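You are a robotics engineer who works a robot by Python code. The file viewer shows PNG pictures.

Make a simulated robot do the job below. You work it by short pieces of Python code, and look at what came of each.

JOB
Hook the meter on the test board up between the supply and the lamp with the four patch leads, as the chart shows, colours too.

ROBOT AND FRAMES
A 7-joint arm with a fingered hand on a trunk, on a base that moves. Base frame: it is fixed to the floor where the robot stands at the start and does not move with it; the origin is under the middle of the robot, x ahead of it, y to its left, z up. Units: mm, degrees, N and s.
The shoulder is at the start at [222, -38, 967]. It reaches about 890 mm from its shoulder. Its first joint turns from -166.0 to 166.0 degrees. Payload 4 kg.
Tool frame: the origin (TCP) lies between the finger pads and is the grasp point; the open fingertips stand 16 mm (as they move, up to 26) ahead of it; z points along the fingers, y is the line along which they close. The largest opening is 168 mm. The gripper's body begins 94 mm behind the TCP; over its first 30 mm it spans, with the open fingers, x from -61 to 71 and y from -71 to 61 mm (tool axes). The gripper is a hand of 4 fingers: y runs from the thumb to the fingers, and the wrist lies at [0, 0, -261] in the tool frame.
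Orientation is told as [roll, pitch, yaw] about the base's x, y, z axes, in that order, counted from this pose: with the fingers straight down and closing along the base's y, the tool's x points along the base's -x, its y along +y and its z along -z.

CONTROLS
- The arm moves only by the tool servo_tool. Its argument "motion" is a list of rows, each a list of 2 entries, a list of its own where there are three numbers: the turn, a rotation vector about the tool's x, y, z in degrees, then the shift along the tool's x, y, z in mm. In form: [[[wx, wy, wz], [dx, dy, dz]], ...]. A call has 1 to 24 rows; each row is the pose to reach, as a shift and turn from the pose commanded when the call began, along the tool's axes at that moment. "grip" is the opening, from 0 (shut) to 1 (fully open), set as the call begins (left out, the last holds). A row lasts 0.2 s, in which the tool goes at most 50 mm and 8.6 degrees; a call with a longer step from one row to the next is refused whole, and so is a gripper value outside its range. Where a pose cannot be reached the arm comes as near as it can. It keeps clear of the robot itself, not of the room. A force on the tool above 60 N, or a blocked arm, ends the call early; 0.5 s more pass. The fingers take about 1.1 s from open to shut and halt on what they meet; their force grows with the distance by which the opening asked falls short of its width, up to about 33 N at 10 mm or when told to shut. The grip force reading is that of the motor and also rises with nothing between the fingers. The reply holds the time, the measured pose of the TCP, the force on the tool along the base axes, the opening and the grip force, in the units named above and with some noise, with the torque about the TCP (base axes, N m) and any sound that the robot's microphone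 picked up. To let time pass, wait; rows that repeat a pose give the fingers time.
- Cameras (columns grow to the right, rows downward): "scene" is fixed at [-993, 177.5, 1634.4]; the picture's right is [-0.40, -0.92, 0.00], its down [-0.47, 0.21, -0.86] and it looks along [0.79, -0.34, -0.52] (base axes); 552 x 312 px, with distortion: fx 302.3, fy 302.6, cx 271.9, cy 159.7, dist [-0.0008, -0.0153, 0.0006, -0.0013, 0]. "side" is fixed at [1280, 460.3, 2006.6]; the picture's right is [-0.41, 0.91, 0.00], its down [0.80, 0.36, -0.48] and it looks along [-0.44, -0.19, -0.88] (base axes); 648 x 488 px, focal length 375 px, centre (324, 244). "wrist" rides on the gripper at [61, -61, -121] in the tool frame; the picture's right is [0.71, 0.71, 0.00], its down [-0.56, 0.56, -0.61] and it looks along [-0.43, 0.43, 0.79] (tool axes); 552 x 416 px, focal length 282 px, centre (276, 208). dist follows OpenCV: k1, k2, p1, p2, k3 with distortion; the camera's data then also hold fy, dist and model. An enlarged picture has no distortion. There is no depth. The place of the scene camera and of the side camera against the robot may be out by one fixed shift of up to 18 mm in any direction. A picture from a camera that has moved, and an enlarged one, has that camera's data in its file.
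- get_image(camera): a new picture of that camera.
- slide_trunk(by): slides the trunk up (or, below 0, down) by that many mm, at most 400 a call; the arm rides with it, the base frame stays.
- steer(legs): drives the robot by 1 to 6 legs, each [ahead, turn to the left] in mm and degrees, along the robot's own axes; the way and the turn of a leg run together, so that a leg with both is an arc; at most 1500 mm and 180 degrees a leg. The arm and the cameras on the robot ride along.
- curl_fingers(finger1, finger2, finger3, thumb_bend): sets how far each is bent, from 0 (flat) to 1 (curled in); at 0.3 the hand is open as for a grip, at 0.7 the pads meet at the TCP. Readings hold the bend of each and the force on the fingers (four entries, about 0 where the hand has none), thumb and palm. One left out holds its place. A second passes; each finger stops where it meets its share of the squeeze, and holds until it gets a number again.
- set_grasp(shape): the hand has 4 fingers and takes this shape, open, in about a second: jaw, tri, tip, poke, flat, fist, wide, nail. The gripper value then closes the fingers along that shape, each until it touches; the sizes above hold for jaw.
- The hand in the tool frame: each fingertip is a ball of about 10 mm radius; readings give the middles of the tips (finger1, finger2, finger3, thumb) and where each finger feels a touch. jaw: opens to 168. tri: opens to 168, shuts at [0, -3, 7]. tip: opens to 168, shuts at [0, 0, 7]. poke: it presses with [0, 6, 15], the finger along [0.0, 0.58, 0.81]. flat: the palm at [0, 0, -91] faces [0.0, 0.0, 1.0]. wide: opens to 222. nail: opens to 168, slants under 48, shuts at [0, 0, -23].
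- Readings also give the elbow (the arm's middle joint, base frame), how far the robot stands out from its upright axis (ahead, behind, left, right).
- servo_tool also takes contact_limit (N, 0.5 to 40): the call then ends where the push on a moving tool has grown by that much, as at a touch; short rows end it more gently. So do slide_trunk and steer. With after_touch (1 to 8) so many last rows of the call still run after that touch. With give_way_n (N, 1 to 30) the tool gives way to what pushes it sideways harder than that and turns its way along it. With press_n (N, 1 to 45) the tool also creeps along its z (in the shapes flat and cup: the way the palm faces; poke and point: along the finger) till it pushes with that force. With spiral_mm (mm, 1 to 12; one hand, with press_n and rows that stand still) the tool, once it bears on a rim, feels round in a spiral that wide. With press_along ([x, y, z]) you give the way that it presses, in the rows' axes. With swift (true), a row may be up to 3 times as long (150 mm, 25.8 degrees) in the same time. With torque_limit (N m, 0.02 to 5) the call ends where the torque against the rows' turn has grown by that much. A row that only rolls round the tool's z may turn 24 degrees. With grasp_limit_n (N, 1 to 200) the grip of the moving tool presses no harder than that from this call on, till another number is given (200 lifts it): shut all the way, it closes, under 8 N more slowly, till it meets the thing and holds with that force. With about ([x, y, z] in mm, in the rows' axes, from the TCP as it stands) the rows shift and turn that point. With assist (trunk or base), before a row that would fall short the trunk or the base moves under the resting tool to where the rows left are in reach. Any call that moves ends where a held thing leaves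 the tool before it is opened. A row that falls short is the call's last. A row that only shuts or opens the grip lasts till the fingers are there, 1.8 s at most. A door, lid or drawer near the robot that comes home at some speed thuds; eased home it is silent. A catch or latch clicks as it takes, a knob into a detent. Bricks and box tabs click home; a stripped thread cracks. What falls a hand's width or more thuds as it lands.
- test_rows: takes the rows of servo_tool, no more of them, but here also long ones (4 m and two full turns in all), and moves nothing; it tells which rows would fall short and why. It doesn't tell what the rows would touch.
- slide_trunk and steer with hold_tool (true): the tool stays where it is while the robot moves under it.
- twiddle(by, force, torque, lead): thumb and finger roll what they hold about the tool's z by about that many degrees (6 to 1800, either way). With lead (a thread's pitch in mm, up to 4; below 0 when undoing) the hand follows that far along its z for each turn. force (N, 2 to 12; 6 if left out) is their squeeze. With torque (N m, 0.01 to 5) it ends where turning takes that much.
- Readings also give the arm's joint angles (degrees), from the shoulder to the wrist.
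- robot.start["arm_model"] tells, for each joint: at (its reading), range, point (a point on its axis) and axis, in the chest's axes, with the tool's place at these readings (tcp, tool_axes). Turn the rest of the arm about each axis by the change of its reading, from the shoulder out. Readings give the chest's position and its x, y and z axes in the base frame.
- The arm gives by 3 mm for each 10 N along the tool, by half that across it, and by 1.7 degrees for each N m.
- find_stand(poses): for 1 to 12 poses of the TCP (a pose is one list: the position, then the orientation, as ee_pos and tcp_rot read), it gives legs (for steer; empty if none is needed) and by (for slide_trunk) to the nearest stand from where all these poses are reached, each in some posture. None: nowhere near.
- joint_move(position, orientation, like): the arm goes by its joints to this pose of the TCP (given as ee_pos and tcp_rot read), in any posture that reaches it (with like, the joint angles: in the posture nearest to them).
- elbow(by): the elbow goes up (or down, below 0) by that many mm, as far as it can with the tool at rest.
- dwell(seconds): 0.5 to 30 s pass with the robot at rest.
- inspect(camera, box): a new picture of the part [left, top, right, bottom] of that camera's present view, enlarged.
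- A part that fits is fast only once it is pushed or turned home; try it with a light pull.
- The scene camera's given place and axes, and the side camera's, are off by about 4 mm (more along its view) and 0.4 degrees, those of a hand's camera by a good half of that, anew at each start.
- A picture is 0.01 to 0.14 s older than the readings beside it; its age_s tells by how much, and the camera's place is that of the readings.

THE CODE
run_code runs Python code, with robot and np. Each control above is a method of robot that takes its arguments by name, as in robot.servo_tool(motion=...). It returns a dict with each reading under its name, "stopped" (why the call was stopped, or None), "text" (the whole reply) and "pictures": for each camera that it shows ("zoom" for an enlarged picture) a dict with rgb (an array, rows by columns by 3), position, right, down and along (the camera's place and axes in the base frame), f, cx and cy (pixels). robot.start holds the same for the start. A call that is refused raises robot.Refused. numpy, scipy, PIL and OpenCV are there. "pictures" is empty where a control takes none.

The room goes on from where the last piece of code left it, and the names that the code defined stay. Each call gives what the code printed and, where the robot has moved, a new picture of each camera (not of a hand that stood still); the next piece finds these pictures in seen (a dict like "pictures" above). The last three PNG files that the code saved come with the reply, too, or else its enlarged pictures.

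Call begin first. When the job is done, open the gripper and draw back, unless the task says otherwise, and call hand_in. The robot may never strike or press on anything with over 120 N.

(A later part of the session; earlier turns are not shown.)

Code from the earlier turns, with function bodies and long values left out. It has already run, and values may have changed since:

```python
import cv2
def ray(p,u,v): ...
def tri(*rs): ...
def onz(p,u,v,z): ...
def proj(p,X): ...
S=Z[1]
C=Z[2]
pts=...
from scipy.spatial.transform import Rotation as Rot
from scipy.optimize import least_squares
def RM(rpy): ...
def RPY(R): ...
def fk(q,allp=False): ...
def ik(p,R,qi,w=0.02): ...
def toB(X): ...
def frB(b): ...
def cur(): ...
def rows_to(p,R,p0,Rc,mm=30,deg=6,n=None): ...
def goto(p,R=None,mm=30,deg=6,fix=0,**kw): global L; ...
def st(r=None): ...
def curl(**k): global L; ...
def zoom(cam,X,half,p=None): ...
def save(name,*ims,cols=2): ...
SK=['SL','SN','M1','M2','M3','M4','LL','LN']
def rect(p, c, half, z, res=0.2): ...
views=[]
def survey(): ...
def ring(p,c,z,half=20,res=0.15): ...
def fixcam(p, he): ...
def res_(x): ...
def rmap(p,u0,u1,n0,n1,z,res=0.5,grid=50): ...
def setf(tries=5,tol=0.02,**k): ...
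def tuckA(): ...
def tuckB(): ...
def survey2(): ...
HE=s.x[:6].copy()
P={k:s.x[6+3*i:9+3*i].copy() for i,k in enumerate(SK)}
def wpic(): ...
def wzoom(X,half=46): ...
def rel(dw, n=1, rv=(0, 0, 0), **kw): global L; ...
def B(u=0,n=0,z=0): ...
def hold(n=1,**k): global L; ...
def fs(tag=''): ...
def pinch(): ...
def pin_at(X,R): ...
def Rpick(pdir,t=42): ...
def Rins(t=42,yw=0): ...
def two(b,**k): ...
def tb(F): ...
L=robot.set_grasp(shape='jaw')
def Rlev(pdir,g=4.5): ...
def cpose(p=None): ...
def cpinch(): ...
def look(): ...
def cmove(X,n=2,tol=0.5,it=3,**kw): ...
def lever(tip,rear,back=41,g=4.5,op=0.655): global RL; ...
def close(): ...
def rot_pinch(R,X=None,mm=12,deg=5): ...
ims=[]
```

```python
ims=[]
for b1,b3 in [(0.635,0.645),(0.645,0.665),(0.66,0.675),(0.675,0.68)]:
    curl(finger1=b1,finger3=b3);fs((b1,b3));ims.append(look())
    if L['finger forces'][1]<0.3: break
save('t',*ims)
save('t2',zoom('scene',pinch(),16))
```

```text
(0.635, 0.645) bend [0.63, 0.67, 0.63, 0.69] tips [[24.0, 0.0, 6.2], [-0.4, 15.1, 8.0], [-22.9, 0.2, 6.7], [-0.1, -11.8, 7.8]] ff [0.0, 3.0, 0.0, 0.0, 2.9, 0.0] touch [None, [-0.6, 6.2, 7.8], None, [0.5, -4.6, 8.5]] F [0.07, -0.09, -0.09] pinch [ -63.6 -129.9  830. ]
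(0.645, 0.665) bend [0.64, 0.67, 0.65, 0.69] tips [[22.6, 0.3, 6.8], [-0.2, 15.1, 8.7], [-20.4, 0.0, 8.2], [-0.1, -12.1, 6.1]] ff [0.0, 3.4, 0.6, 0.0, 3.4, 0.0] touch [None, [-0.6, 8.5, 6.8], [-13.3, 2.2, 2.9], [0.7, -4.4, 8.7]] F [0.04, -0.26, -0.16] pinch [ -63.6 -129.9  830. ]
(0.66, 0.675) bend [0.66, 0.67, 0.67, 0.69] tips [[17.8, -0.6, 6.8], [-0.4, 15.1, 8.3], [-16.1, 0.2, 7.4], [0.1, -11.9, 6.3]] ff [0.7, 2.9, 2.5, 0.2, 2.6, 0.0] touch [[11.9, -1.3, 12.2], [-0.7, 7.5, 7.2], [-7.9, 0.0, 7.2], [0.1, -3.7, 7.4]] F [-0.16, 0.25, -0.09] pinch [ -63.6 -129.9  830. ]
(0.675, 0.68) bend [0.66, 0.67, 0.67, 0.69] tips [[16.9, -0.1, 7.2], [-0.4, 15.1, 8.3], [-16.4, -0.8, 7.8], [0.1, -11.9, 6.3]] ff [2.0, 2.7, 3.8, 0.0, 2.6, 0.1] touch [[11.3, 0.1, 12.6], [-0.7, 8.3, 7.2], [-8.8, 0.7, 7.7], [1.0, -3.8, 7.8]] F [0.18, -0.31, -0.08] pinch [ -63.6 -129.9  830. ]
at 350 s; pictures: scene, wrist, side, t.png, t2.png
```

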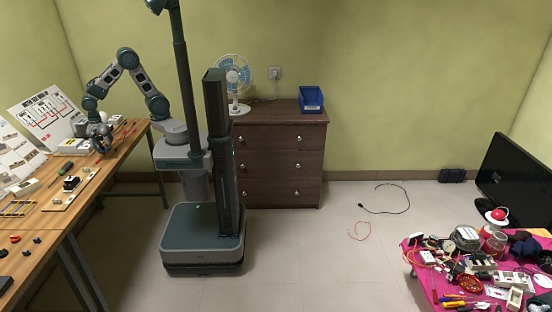

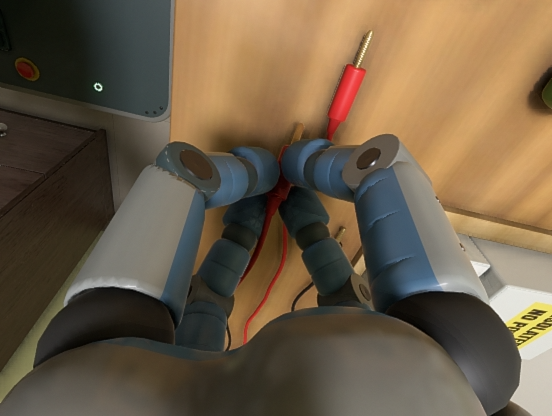

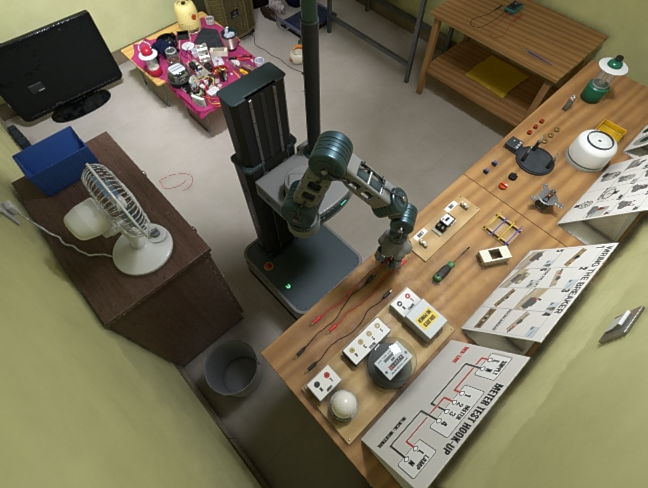

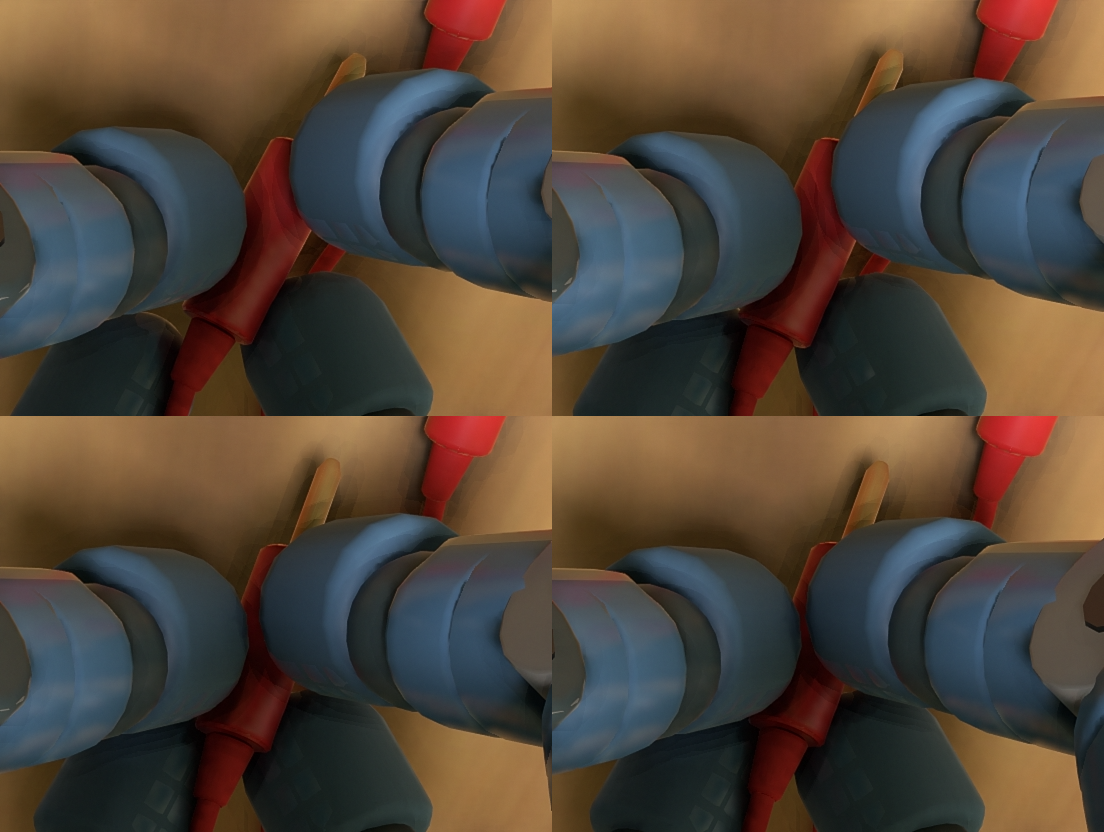

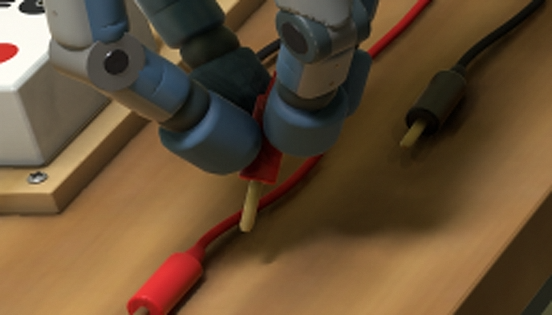

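```python
# calibrate the fixed cameras on the sockets
def calib(cam,zs):
    def f(h):
        return np.r_[np.concatenate([(proj(fixcam(z,h),X)-uv)/z['f']*np.linalg.norm(X-z['position']) for z,X,uv in zs]),h[:3]/12*0.4,h[3:]/0.4*0.4]
    s=least_squares(f,np.zeros(6));print(cam,s.x,np.abs(s.fun[:-6]).max());return s.x
HS=calib('side',[(S,P[k],np.array(pts[k][0])+0.0) for k in SK])
HC=calib('scene',[(C,P[k],np.array(pts[k][1])+0.0) for k in SK])
def szoom(X,half=27): return fixcam(zoom('side',X,half,fixcam(robot.get_image(camera='side')['pictures']['side'],HS)),HS)
def czoom(X,half=16): return fixcam(zoom('scene',X,half,fixcam(robot.get_image(camera='scene')['pictures']['scene'],HC)),HC)
def grid(z,step=50):
    im=z['rgb'].copy()
    for x in range(0,im.shape[1],step):
        for y in range(0,im.shape[0],step):
            cv2.drawMarker(im,(x,y),(0,255,255),cv2.MARKER_CROSS,5,1)
    return im
zw=look();zc=czoom(pinch()+B(0,0,-10),12)
save('t',zw,zc)
def toT(X): p,R=cpose();return R.T@(X-p)
def on_toolplane(z,uv,y=0):
    p,R=cpose();o,d=ray(z,*uv);o=R.T@(o-p);d=R.T@d;return o+d*(y-o[1])/d[1]
for y in (0,1.5,3): print(y,on_toolplane(zw,(325,45),y),on_toolplane(zw,(212,385),y))
```

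```text
side [ 4.6 -5.3 -0.7 -0.   0.   0.1] 0.42083405467235047
scene [-9.7  0.6 -2.1 -0.6  0.2  0.3] 1.0851294413253374
0 [22.   0.  60.7] [ -5.5   0.  -12.3]
1.5 [21.1  1.5 65.1] [-7.1  1.5 -9.7]
3 [20.2  3.  69.5] [-8.7  3.  -7. ]
at 350 s; pictures: t.png
```

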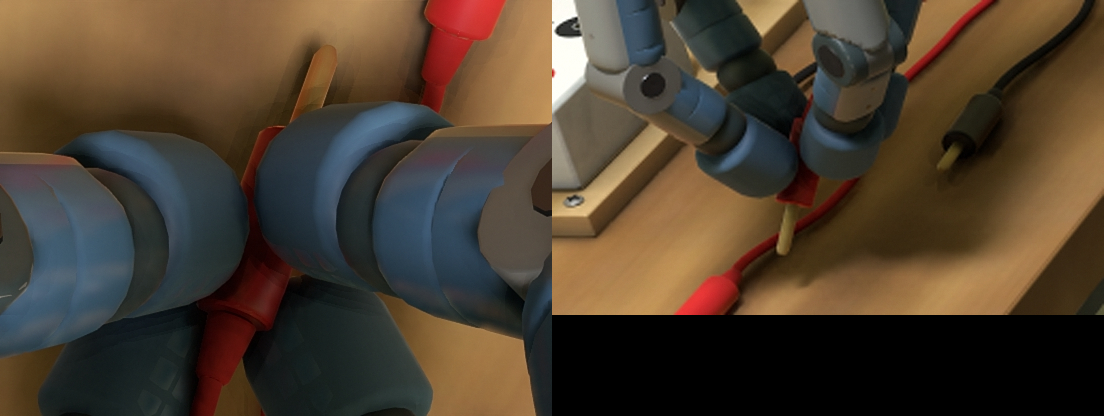

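```python
X,e=tri(ray(zw,325,45),ray(zc,229,254));print(toB(X),toT(X),e)
X2,e=tri(ray(zw,296,140),ray(zc,240,200));print(toB(X2),toT(X2),e)
p,R=cpose();o,d=ray(zw,212,385)
for t in np.arange(120,160,4): Y=o+d*t;print(t,toT(Y),round(np.linalg.norm(Y-X),1))
```

```text
[ -90.5 -122.3  798.3] [27.3 -7.2 38.7] [0.7, 0.7]
[ -80.5 -125.5  814.1] [17.  -4.8 23. ] [0.1, 0.1]
120 [  5.1  -9.9 -29.9] 72.2
124 [  3.2  -8.2 -26.8] 69.8
128 [  1.4  -6.5 -23.7] 67.6
132 [ -0.5  -4.7 -20.6] 65.6
136 [ -2.3  -3.  -17.6] 63.8
140 [ -4.2  -1.2 -14.5] 62.2
144 [ -6.1   0.5 -11.4] 60.7
148 [-7.9  2.3 -8.3] 59.6
152 [-9.8  4.  -5.2] 58.6
156 [-11.7   5.8  -2.2] 58.0
at 350 s; pictures: none, as the robot has not moved
```

```python
TIP=np.array([27.3,-7.2,38.7]);AXT=TIP-np.array([0,1.5,7.5]);AXT/=np.linalg.norm(AXT)
def upright(R,axt):
    a=R@axt;dn=np.array([0,0,-1.]);v=np.cross(a,dn);s=np.linalg.norm(v)
    return Rot.from_rotvec(v/s*np.arctan2(s,a@dn)).as_matrix()@R
def tipw(): p,R=cpose();return p+R@TIP
Ru=upright(cur()[1],AXT)
rot_pinch(Ru,frB([-70,-135,835]));fs();print(toB(tipw()))
zw=look();zc=czoom(pinch()+B(0,0,-15),16);zs=szoom(pinch()+B(0,0,-15),27)
save('t',zw,zc,zs)
```

```text
bend [0.66, 0.67, 0.67, 0.69] tips [[16.9, -0.1, 7.2], [-0.4, 15.1, 8.3], [-16.0, 0.7, 7.8], [0.1, -11.9, 6.3]] ff [2.0, 2.8, 3.7, 0.0, 2.7, 0.0] touch [[11.5, 0.6, 13.6], [-1.2, 8.3, 6.8], [-7.6, 0.5, 6.9], [0.5, -4.5, 8.2]] F [0.0, -0.5, -0.4] pinch [ -70.2 -135.3  835.1]
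[ -70.1 -135.4  792.2]
at 353 s; pictures: scene, wrist, side, t.png
```

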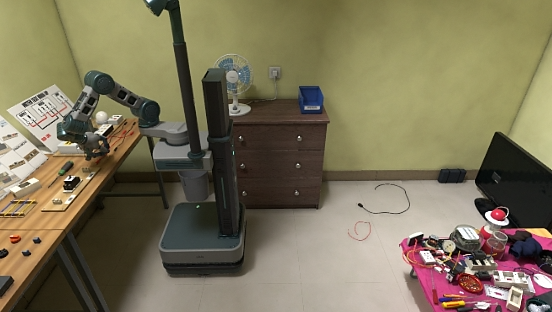

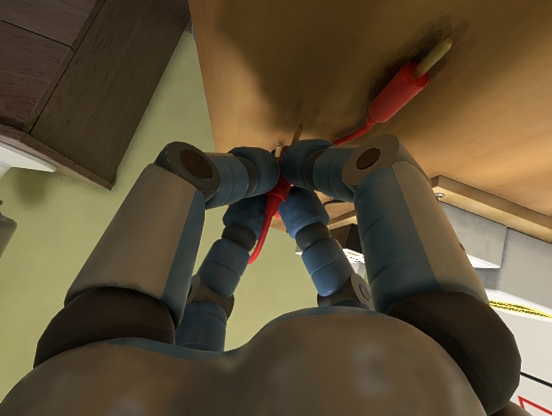

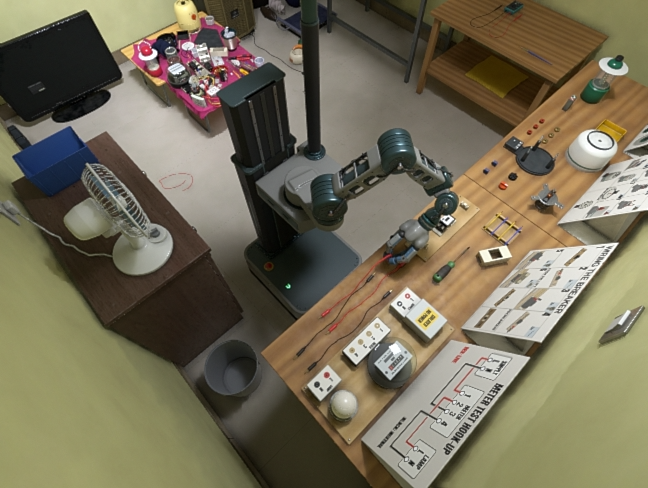

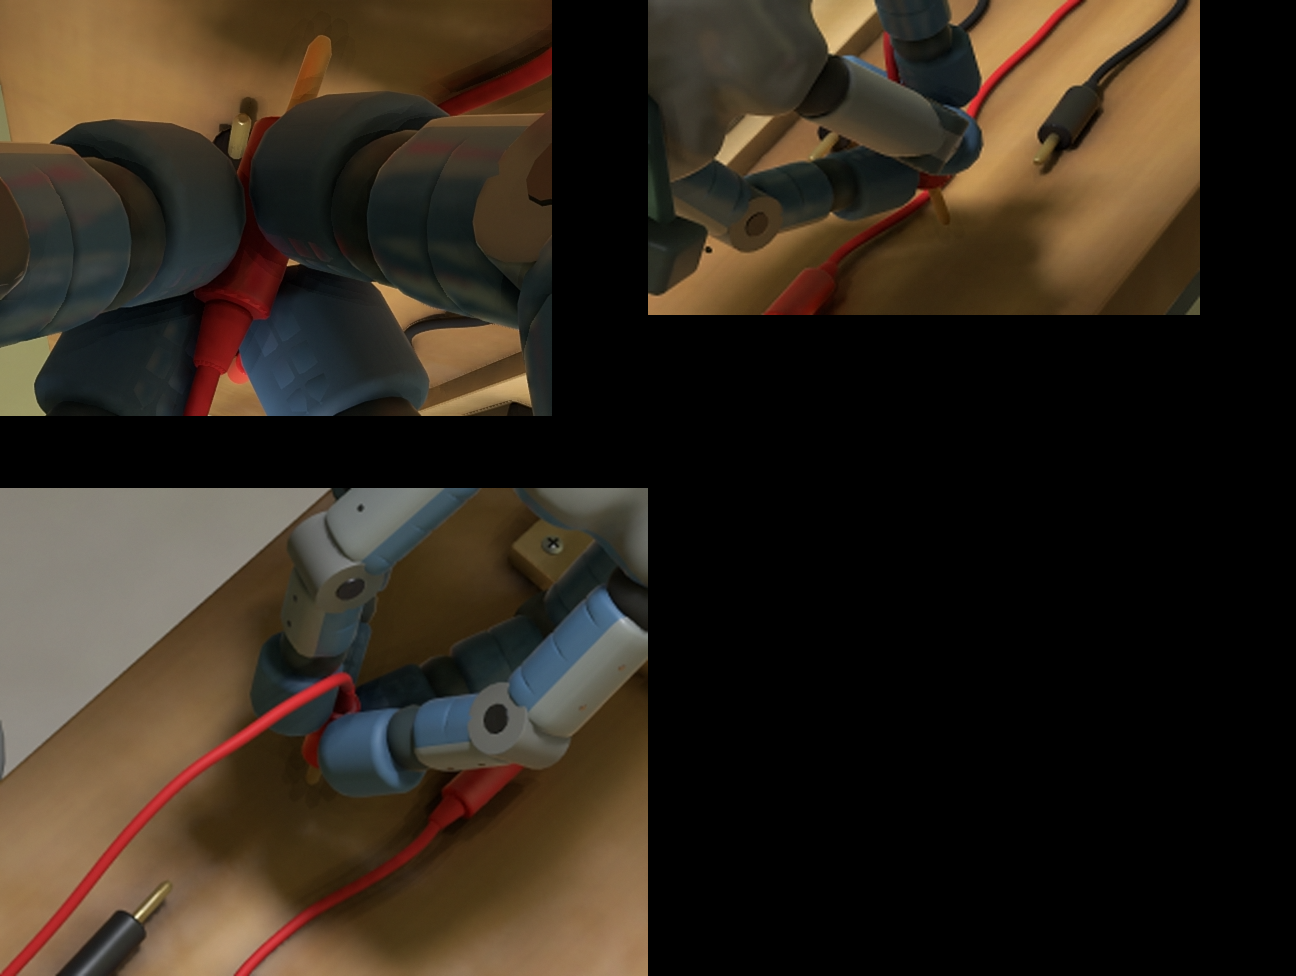

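```python
rel(B(0,0,-9),3);fs()
for i in range(10):
    rel(B(0,0,-1.2),1);hold(2)
    print(toB(cpinch()),tb(np.array(L['mean force'])),L['finger forces'],L.get('touch'))
    if L['mean force'][2]>12: break
zw=look();zc=czoom(pinch()+B(0,0,-15),16);zs=szoom(pinch()+B(0,0,-15),27)
save('t',zw,zc,zs)
```

```text
bend [0.66, 0.67, 0.67, 0.69] tips [[16.9, -0.1, 7.2], [-0.4, 15.1, 8.3], [-16.0, 0.7, 7.8], [0.1, -11.9, 6.3]] ff [2.0, 2.9, 3.7, 0.0, 2.7, 0.0] touch [[11.3, 0.0, 12.4], [0.5, 8.3, 7.1], [-8.1, -0.3, 6.9], [0.0, -4.6, 7.9]] F [-0.5, 0.1, -0.2] pinch [ -70.9 -135.6  825.6]
[ -71.5 -135.5  825.4] [-0.4  0.5 -0.3] [1.9, 2.8, 3.6, 0.0, 2.7, 0.1] [[10.8, -0.4, 13.1], [-0.1, 9.0, 7.4], [-7.9, 0.0, 6.9], [0.5, -3.8, 7.7]]
[ -70.6 -136.1  823.1] [ 0.2  0.3 -0.1] [1.9, 2.8, 3.7, 0.0, 2.7, 0.0] [[11.0, 0.4, 13.1], [0.1, 8.2, 6.6], [-9.6, -0.4, 6.5], [0.4, -4.0, 8.3]]
[ -71.3 -136.1  823.1] [-0.1 -0.1  0.9] [1.3, 2.8, 2.1, 0.1, 3.6, 0.0] [[9.7, -0.2, 11.3], [0.4, 8.1, 6.9], [-9.0, 0.3, 6.6], [1.0, -3.9, 8.8]]
[ -71.9 -135.7  821.6] [-0.7  0.4  3.2] [3.5, 2.0, 2.3, 0.0, 0.7, 0.0] [[9.1, -0.1, 11.9], [-0.3, 7.3, 7.1], [-10.2, 0.2, 7.3], [0.8, -5.8, 7.7]]
[ -70.5 -135.6  821.2] [-0.8  0.2  5.7] [3.8, 2.1, 2.6, 0.0, 0.8, 0.1] [[8.8, 0.5, 12.0], [0.3, 6.6, 6.6], [-11.0, 0.0, 7.2], [1.3, -4.7, 8.1]]
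[ -70.8 -136.3  819.3] [-0.4 -0.1  5.4] [0.3, 3.5, 1.2, 0.1, 3.6, 0.0] [None, [0.7, 7.8, 6.9], [-10.7, 1.1, 5.9], [1.0, -3.8, 7.7]]
[ -71.8 -136.5  819. ] [-0.6  0.1  5.3] [0.6, 3.9, 1.3, 0.1, 4.1, 0.0] [[9.0, 0.2, 12.2], [0.0, 9.3, 6.6], [-10.6, 0.6, 4.5], [1.2, -3.2, 8.3]]
[ -70.  -136.5  816.8] [-0.2  0.3  0.8] [0.8, 3.2, 0.5, 0.1, 4.1, 0.0] [[8.6, -0.3, 10.9], [0.2, 8.1, 6.5], [-9.8, -0.2, 3.0], [0.0, -4.0, 7.5]]
[ -71.1 -135.7  816.2] [0.1 0.2 1. ] [1.1, 3.7, 0.4, 0.0, 4.4, 0.1] [[8.1, -1.4, 11.4], [0.0, 8.8, 6.7], [-8.6, 1.1, 4.0], [-0.4, -3.2, 8.0]]
[ -70.9 -136.5  815.3] [-0.9 -0.2  3.1] [1.5, 3.9, 0.4, 0.0, 4.7, 0.0] [[8.3, -0.2, 10.3], [0.2, 8.6, 7.5], [-8.9, 1.9, 4.1], [1.3, -2.8, 8.2]]
at 365 s; pictures: scene, wrist, side, t.png
```

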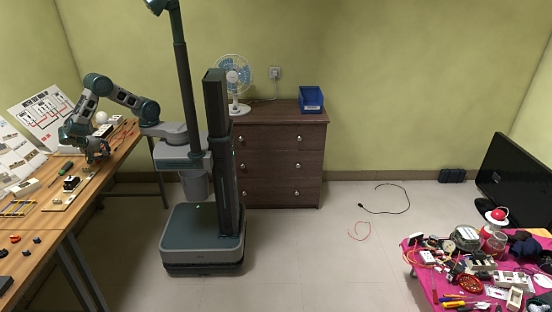

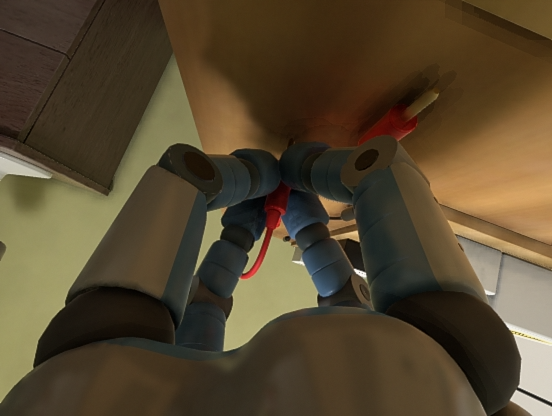

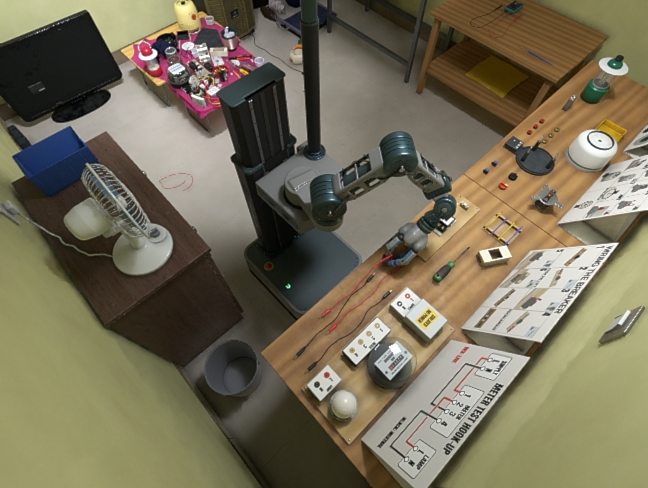

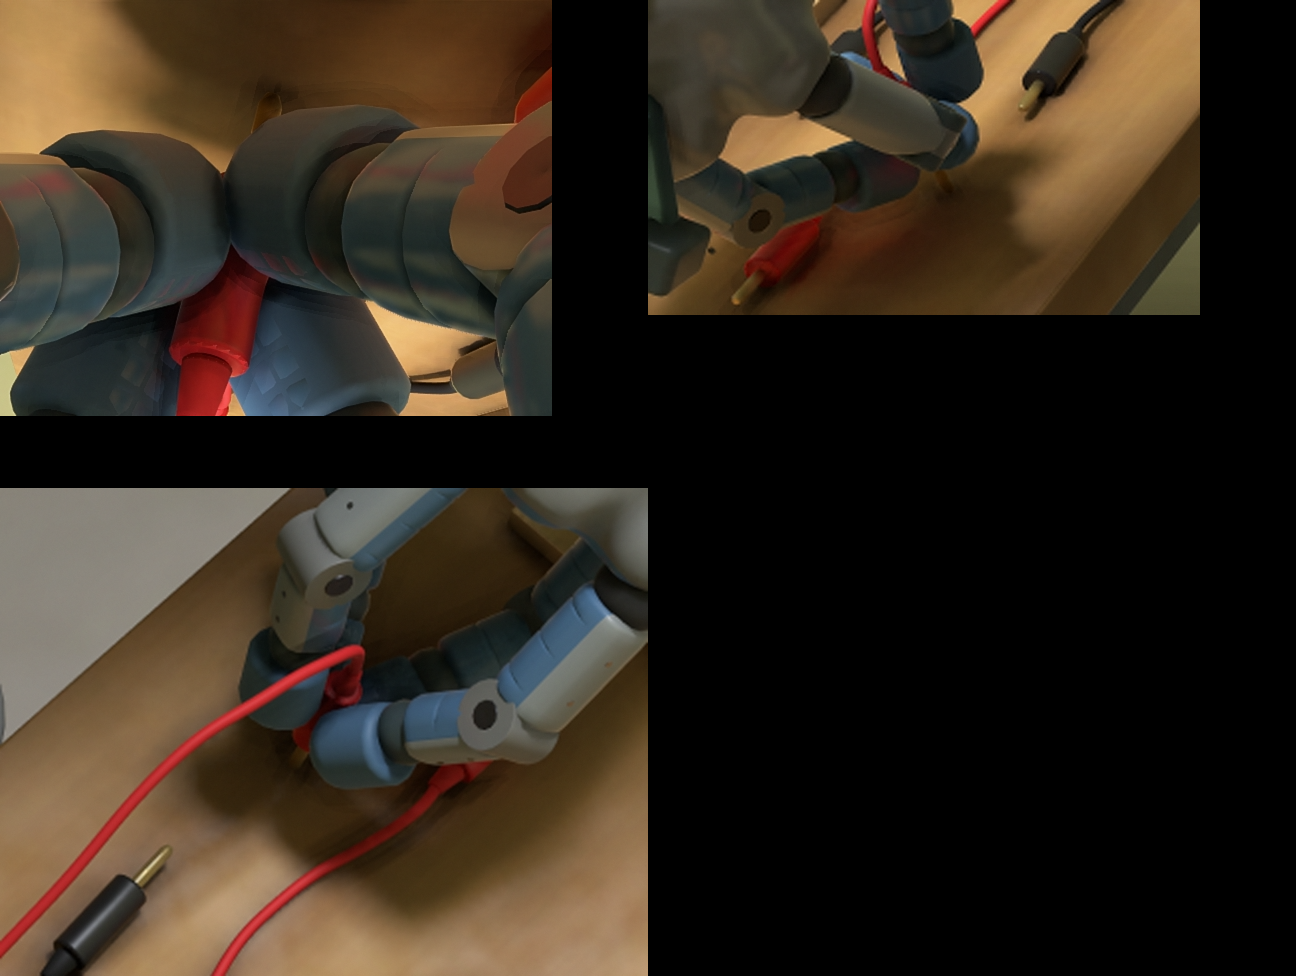

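```python
rel(B(0,0,8),3);fs()
for b in [0.685,0.695]:
    curl(finger1=b,finger3=b);fs(b)
rot_pinch(Rlev(150,0),frB([-65,-132,828]));fs()
zw=look();zc=czoom(pinch()+B(0,0,-10),12)
save('t',zw,zc)
```

```text
bend [0.67, 0.67, 0.66, 0.71] tips [[15.5, -0.2, 7.8], [-0.5, 15.1, 7.5], [-17.0, -0.3, 8.2], [-0.1, -10.8, 6.7]] ff [1.2, 3.8, 0.3, 0.0, 4.5, 0.1] touch [[8.6, -0.8, 10.7], [-0.1, 9.3, 7.7], [-8.7, 0.9, 4.3], [-0.5, -3.4, 8.0]] F [0.0, 0.6, -0.9] pinch [ -69.4 -134.3  822.1]
0.685 bend [0.67, 0.68, 0.68, 0.69] tips [[15.2, 0.8, 8.2], [0.0, 13.3, 6.0], [-12.7, -0.2, 6.8], [-0.2, -13.4, 6.5]] ff [2.0, 2.2, 2.7, 0.0, 1.0, 0.1] touch [[6.8, -0.1, 8.9], [-0.6, 7.3, 6.9], [-6.3, 0.0, 4.1], [0.0, -4.8, 8.3]] F [-0.26, -0.11, -0.16] pinch [ -69.5 -134.2  822. ]
0.695 bend [0.67, 0.68, 0.68, 0.69] tips [[14.2, 0.0, 7.6], [-0.3, 13.7, 8.0], [-12.7, -0.1, 8.2], [-0.8, -10.9, 6.8]] ff [4.3, 3.0, 3.8, 0.0, 5.9, 0.0] touch [[7.4, -0.2, 8.8], [-0.3, 7.4, 6.9], [-6.2, -0.1, 7.3], [-0.1, -4.2, 8.5]] F [0.23, 0.04, 0.02] pinch [ -69.5 -134.2  822. ]
 bend [0.67, 0.68, 0.68, 0.69] tips [[14.2, 0.0, 7.6], [-0.3, 13.7, 8.0], [-12.7, -0.1, 8.2], [-0.8, -10.9, 6.8]] ff [4.1, 3.2, 3.6, 0.1, 5.4, 0.0] touch [[7.1, -0.1, 8.6], [0.0, 7.7, 7.2], [-6.0, -0.5, 7.3], [0.5, -3.7, 7.5]] F [0.3, -0.1, 0.1] pinch [ -65.5 -130.7  829.2]
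at 370 s; pictures: scene, wrist, side, t.png
```

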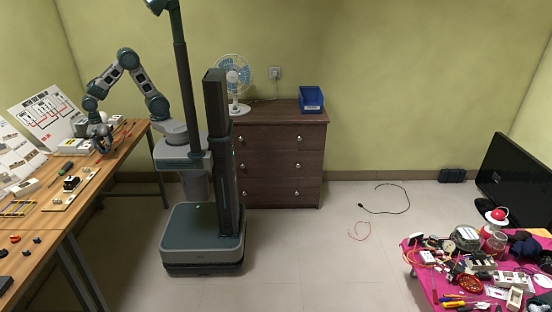

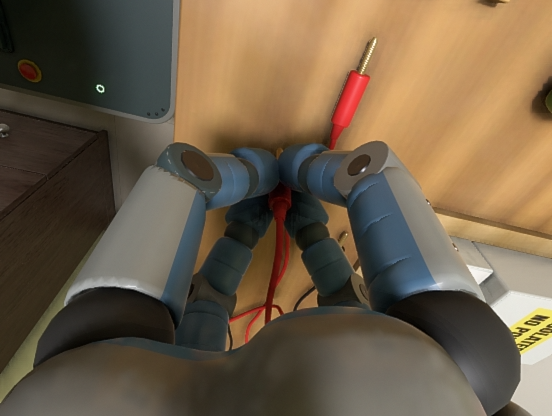

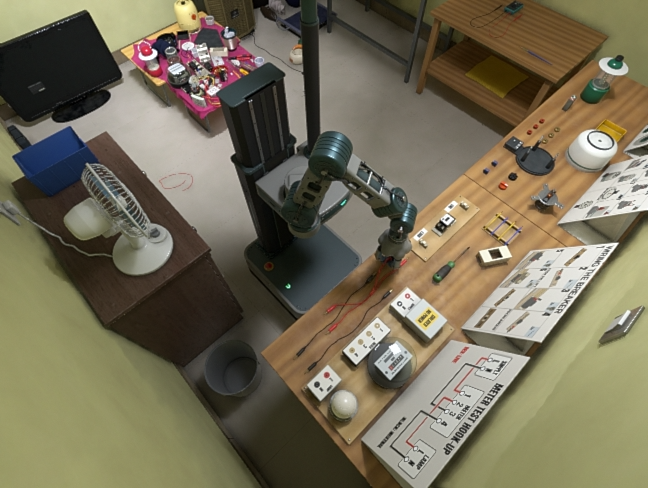

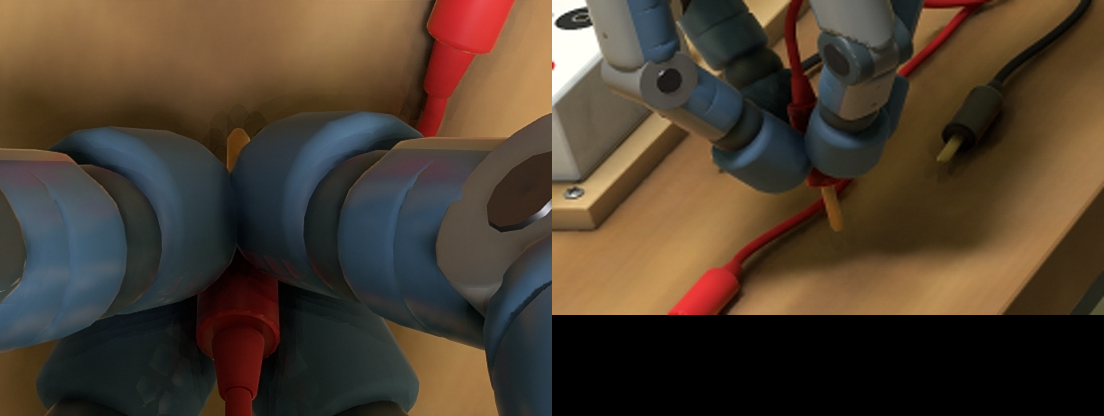

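```python
def four(b): return curl(finger1=b,finger2=b,finger3=b,thumb_bend=b)
hold(1,grasp_limit_n=24);fs()
four(0.705);fs()
L=robot.dwell(seconds=1);fs()
zw=look();zc=czoom(pinch()+B(0,0,-5),12)
save('t',zw,zc)
```

```text
bend [0.67, 0.68, 0.68, 0.69] tips [[14.2, 0.0, 7.6], [-0.5, 12.6, 6.8], [-13.5, -0.4, 6.8], [-0.4, -13.0, 7.4]] ff [3.3, 2.6, 4.6, 0.1, 1.8, 0.0] touch [[5.8, -0.4, 9.0], [0.4, 6.0, 7.4], [-5.5, 0.1, 6.6], [-1.7, -5.5, 8.6]] F [0.5, -0.04, 0.03] pinch [ -65.  -130.6  828.8]
 bend [0.68, 0.68, 0.68, 0.69] tips [[12.8, 0.4, 7.9], [0.1, 13.7, 7.4], [-13.2, -0.3, 7.7], [-0.4, -13.0, 7.4]] ff [6.6, 4.8, 4.9, 0.1, 3.3, 0.0] touch [[6.0, -0.3, 8.4], [-0.5, 7.6, 7.9], [-6.2, -0.1, 7.0], [0.1, -4.4, 7.4]] F [-0.12, 0.08, 0.01] pinch [ -65.  -130.6  828.8]
 bend [0.67, 0.68, 0.68, 0.7] tips [[13.0, 0.6, 9.1], [0.1, 13.7, 7.4], [-13.0, -0.4, 8.4], [-0.2, -11.7, 9.0]] ff [7.2, 7.7, 7.1, 0.0, 8.1, 0.0] touch [[6.5, 0.4, 8.5], [-0.3, 8.7, 7.6], [-5.8, 0.3, 8.6], [0.0, -3.4, 9.3]] F [0.04, 0.27, 0.14] pinch [ -65.  -130.6  828.8]
at 374 s; pictures: scene, wrist, side, t.png
```

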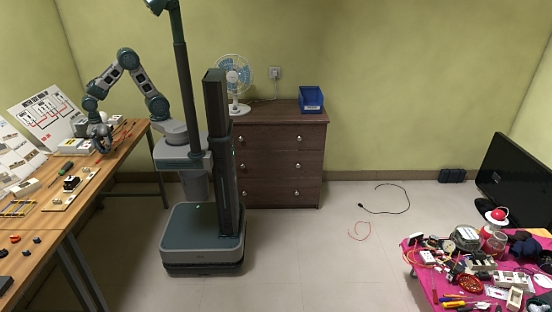

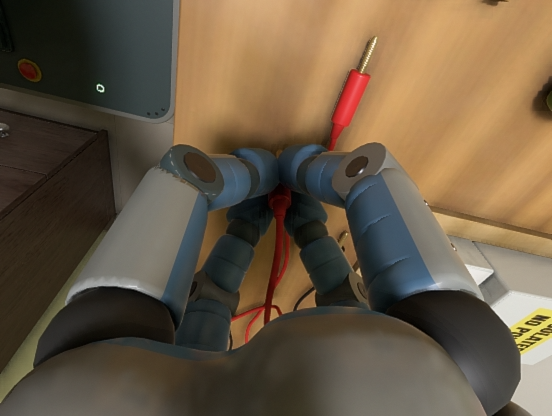

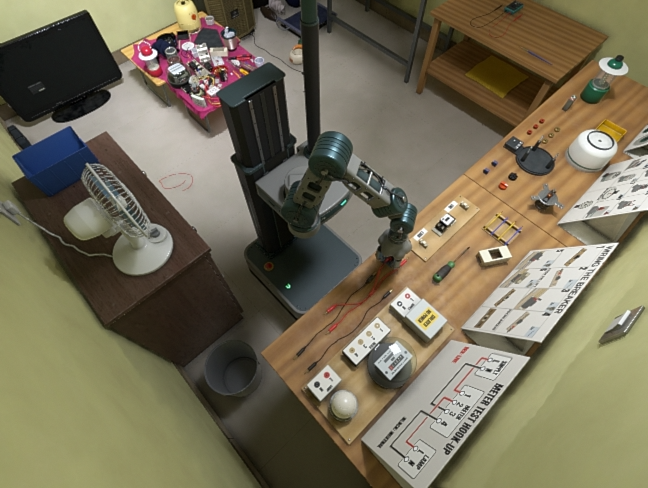

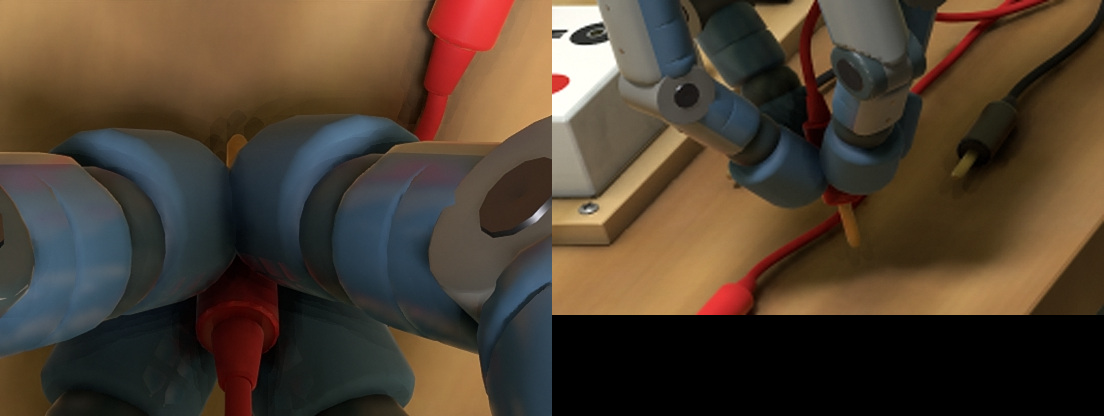

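```python
X,e=tri(ray(zw,238,135),ray(zc,303,247));print(toT(X),e)
X2,e=tri(ray(zw,237,385),ray(zc,260,92));print(toT(X2),e,np.linalg.norm(X-X2))
TIP=toT(X);AXT=toT(X)-toT(X2);AXT/=np.linalg.norm(AXT);print(AXT*100)
def tip_to(X,R,**k): return goto(np.array(X)-R@TIP,R,**k)
Ri=upright(Rlev(180,0),AXT)
tip_to(frB([20,-110,845]),Ri,mm=20,deg=4);fs()
Ri=upright(Rlev(215,0),AXT)
tip_to(frB([130,-60,850]),Ri,mm=20,deg=4);fs();st()
save('t',czoom(pinch()+B(40,0,0),40),szoom(frB([150,-80,820]),80))
```

```text
[ 5.2 -2.4 42.7] [0.3, 0.3]
[ -0.3   1.9 -16.5] [0.2, 0.2] 59.56338819445789
[ 9.3 -7.3 99.3]
short by 3.5 0.4 clock: 375.6
ee_pos: [738.6, 421.6, 886.0]
tcp_rot: [4.6, -5.4, -23.1]
wrist_force: [0.4, 0.6, 0.0]
ft_torque: [-0.01, 0.01, -0.01]
finger_gap: 2.4
gripper_force: 16.6
shape: fingers
bend: [0.68, 0.68, 0.68, 0.7]
finger forces: [8.1, 8.1, 7.9, 0.0, 8.6, 0.0]
fingertips: [[13.4, -0.3, 8.1], [0.1, 13.
 bend [0.68, 0.68, 0.68, 0.7] tips [[13.4, -0.3, 8.1], [0.1, 13.7, 7.4], [-11.9, 0.0, 8.9], [0.5, -10.5, 7.0]] ff [8.1, 8.1, 7.9, 0.0, 8.6, 0.0] touch [[5.6, 0.3, 8.7], [-0.2, 8.0, 7.6], [-5.3, 0.3, 8.1], [0.1, -3.6, 7.9]] F [0.4, 0.6, 0.0] pinch [  21.1 -112.9  879.1]
 bend [0.68, 0.68, 0.68, 0.7] tips [[13.4, -0.3, 8.1], [0.1, 13.7, 7.4], [-11.9, 0.0, 8.9], [0.5, -10.5, 7.0]] ff [8.2, 8.2, 7.8, 0.1, 8.8, 0.0] touch [[5.0, 0.6, 9.4], [0.2, 8.2, 7.8], [-6.4, -0.2, 8.7], [0.1, -4.5, 7.4]] F [0.1, 0.4, -0.5] pinch [133.5 -59.1 886.9]
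B [133.2 -59.9 893.9] rot [4.2, -5.4, 11.6] F [0.1, 0.4, -0.5] q [62.4, -62.7, 15.0, 108.2, 3.2, 50.3, -36.5]
at 378 s; pictures: scene, wrist, side, t.png
```

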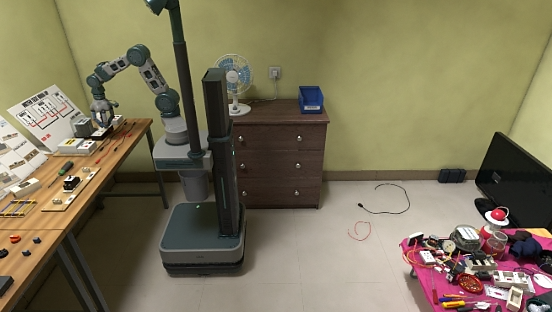

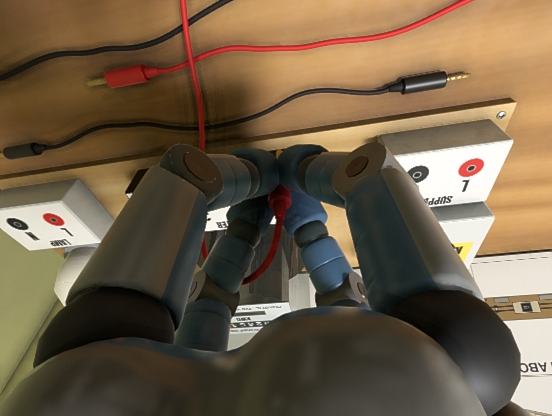

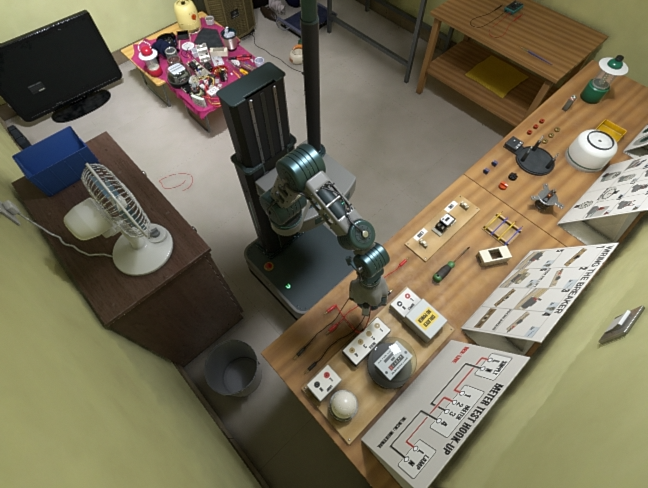

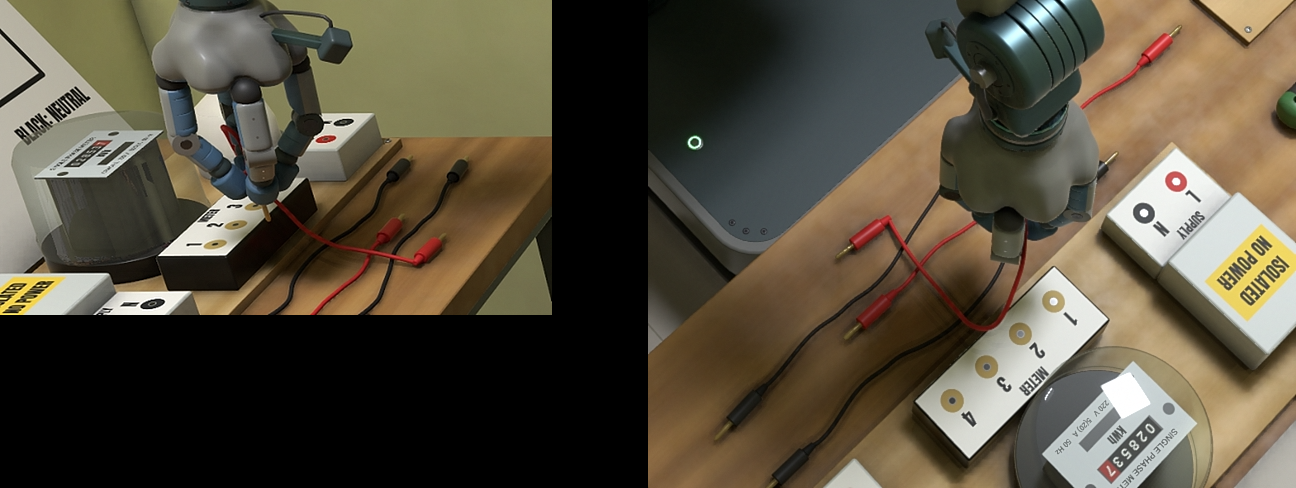

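```python
S2=fixcam(S,HS);C2=fixcam(C,HC)
for uv in [(405,365),(484,447),(470,286),(563,365)]: print(toB(onz(S2,*uv,800)))
X,e=tri(ray(S2,540,322),ray(C2,204,94));print('plate screw',toB(X),e)
X,e=tri(ray(S2,472,392),ray(C2,258,67));print('plate screw',toB(X),e)
zc=fixcam(robot.inspect(camera='scene',box=[66,105,112,145])['pictures']['zoom'],HC)
im=zc['rgb'].copy()
for zz,rr in [(890,60),(880,60),(800,62)]:
    for a in range(0,360,6):
        u,v=proj(zc,frB([194+rr*np.cos(np.radians(a)),92+rr*np.sin(np.radians(a)),zz]));cv2.circle(im,(int(u),int(v)),1,(255,0,0) if zz==890 else (0,255,255),-1)
save('t',im,rmap(fixcam(views[8]['full'],HE),100,300,-40,180,885,0.5,20))
```

```text
[243.5  59.2 800. ]
[243.4 154.1 800. ]
[148.7  51.3 800. ]
[140.2 156.  800. ]
plate screw [152.8 116.6 882.8] [1.8, 1.8]
plate screw [240.9 107.5 877.9] [11.2, 11.2]
at 378 s; pictures: t.png
```

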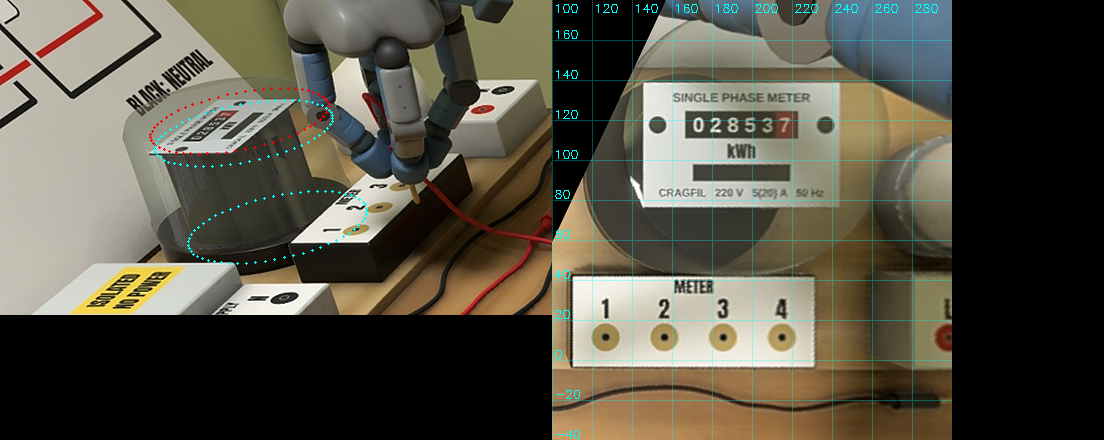

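```python
def tmove(X,tol=0.5,it=3,**kw):
    for i in range(it):
        d=np.array(X)-tipw()
        if np.linalg.norm(d)<tol: break
        rel(d,max(1,int(np.ceil(np.linalg.norm(d)/6))),**kw)
def tipzoom(half=30): return wzoom(tipw(),half)
K='M2'
tip_to(P[K]+B(0,-10,22),Ri,mm=15,deg=4)
tmove(P[K]+B(0.5,3,8),tol=0.8,contact_limit=5);fs()
z0=tipzoom()
save('t',z0,czoom(tipw(),12),czoom(tipw()+B(0,20,40),26))
print(proj(z0,tipw()),proj(z0,P[K]))
```

```text
bend [0.68, 0.68, 0.68, 0.7] tips [[13.4, -0.3, 8.1], [0.1, 13.7, 7.4], [-11.9, 0.0, 8.9], [0.5, -10.5, 7.0]] ff [8.1, 8.2, 7.9, 0.0, 8.7, 0.0] touch [[6.1, 0.6, 8.8], [0.3, 7.1, 9.1], [-6.3, 0.3, 7.9], [0.1, -4.5, 7.6]] F [-0.2, 0.0, -0.4] pinch [176.7   4.1 869. ]
[277.3 207.4] [265.3 118.4]
at 382 s; pictures: scene, wrist, side, t.png
```

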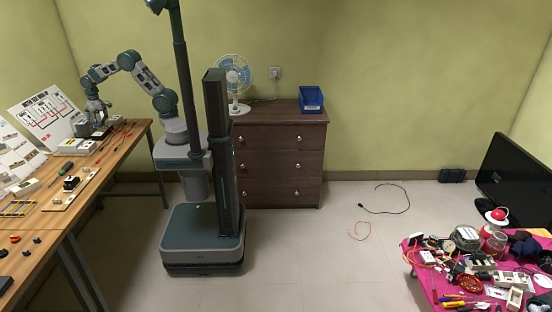

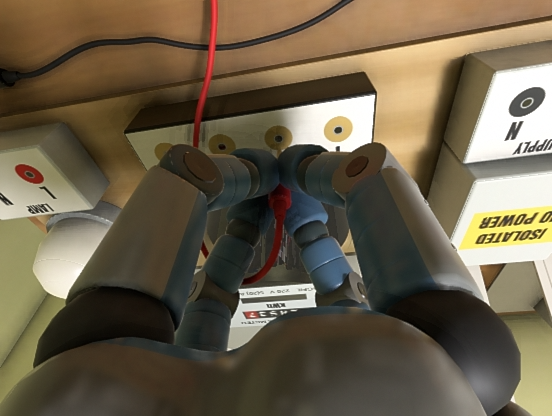

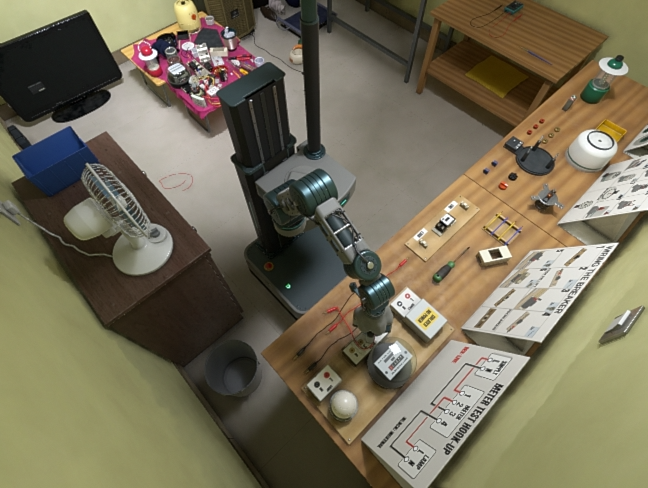

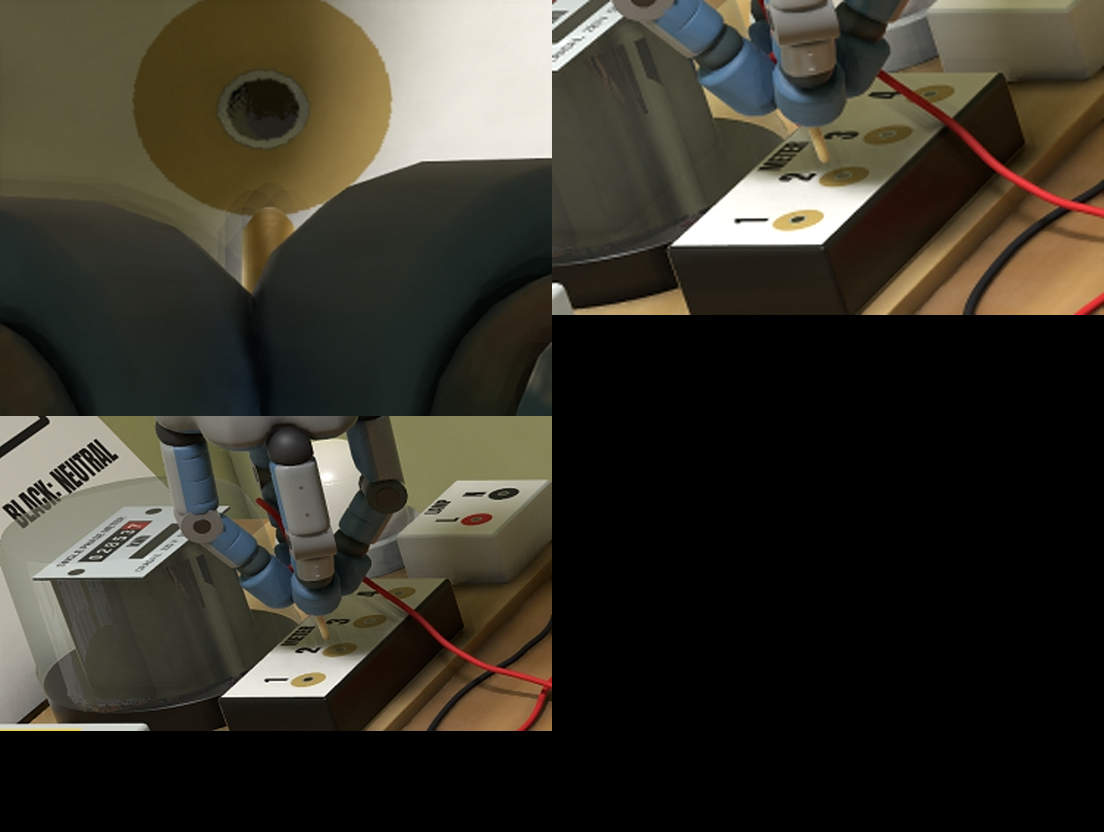

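```python
def tip_from(z,uv,zt):
    p,R=cpose();o,d=ray(z,*uv);o=R.T@(o-p);d=R.T@d;return o+d*(zt-o[2])/d[2]
TIP=tip_from(z0,(268,219),42.7);print(TIP)
H=onz(z0,263,108,P[K][2]);print(toB(H),toB(tipw()))
d=H+B(0,0,2.5)-tipw();rel(d,3,contact_limit=5);print(toB(tipw()))
z0=tipzoom()
save('t',z0,czoom(tipw(),8))
print(proj(z0,tipw()),proj(z0,P[K]),proj(z0,tipw()-B(0,0,tipw()[2]-P[K][2])))
```

```text
[ 4.2 -2.2 42.7]
[175.5  -2.3 824.7] [175.8   2.  832.2]
[175.4   0.4 827. ]
[277.1 209.8] [271.2 169.1] [277.2 192.2]
at 383 s; pictures: scene, wrist, side, t.png
```

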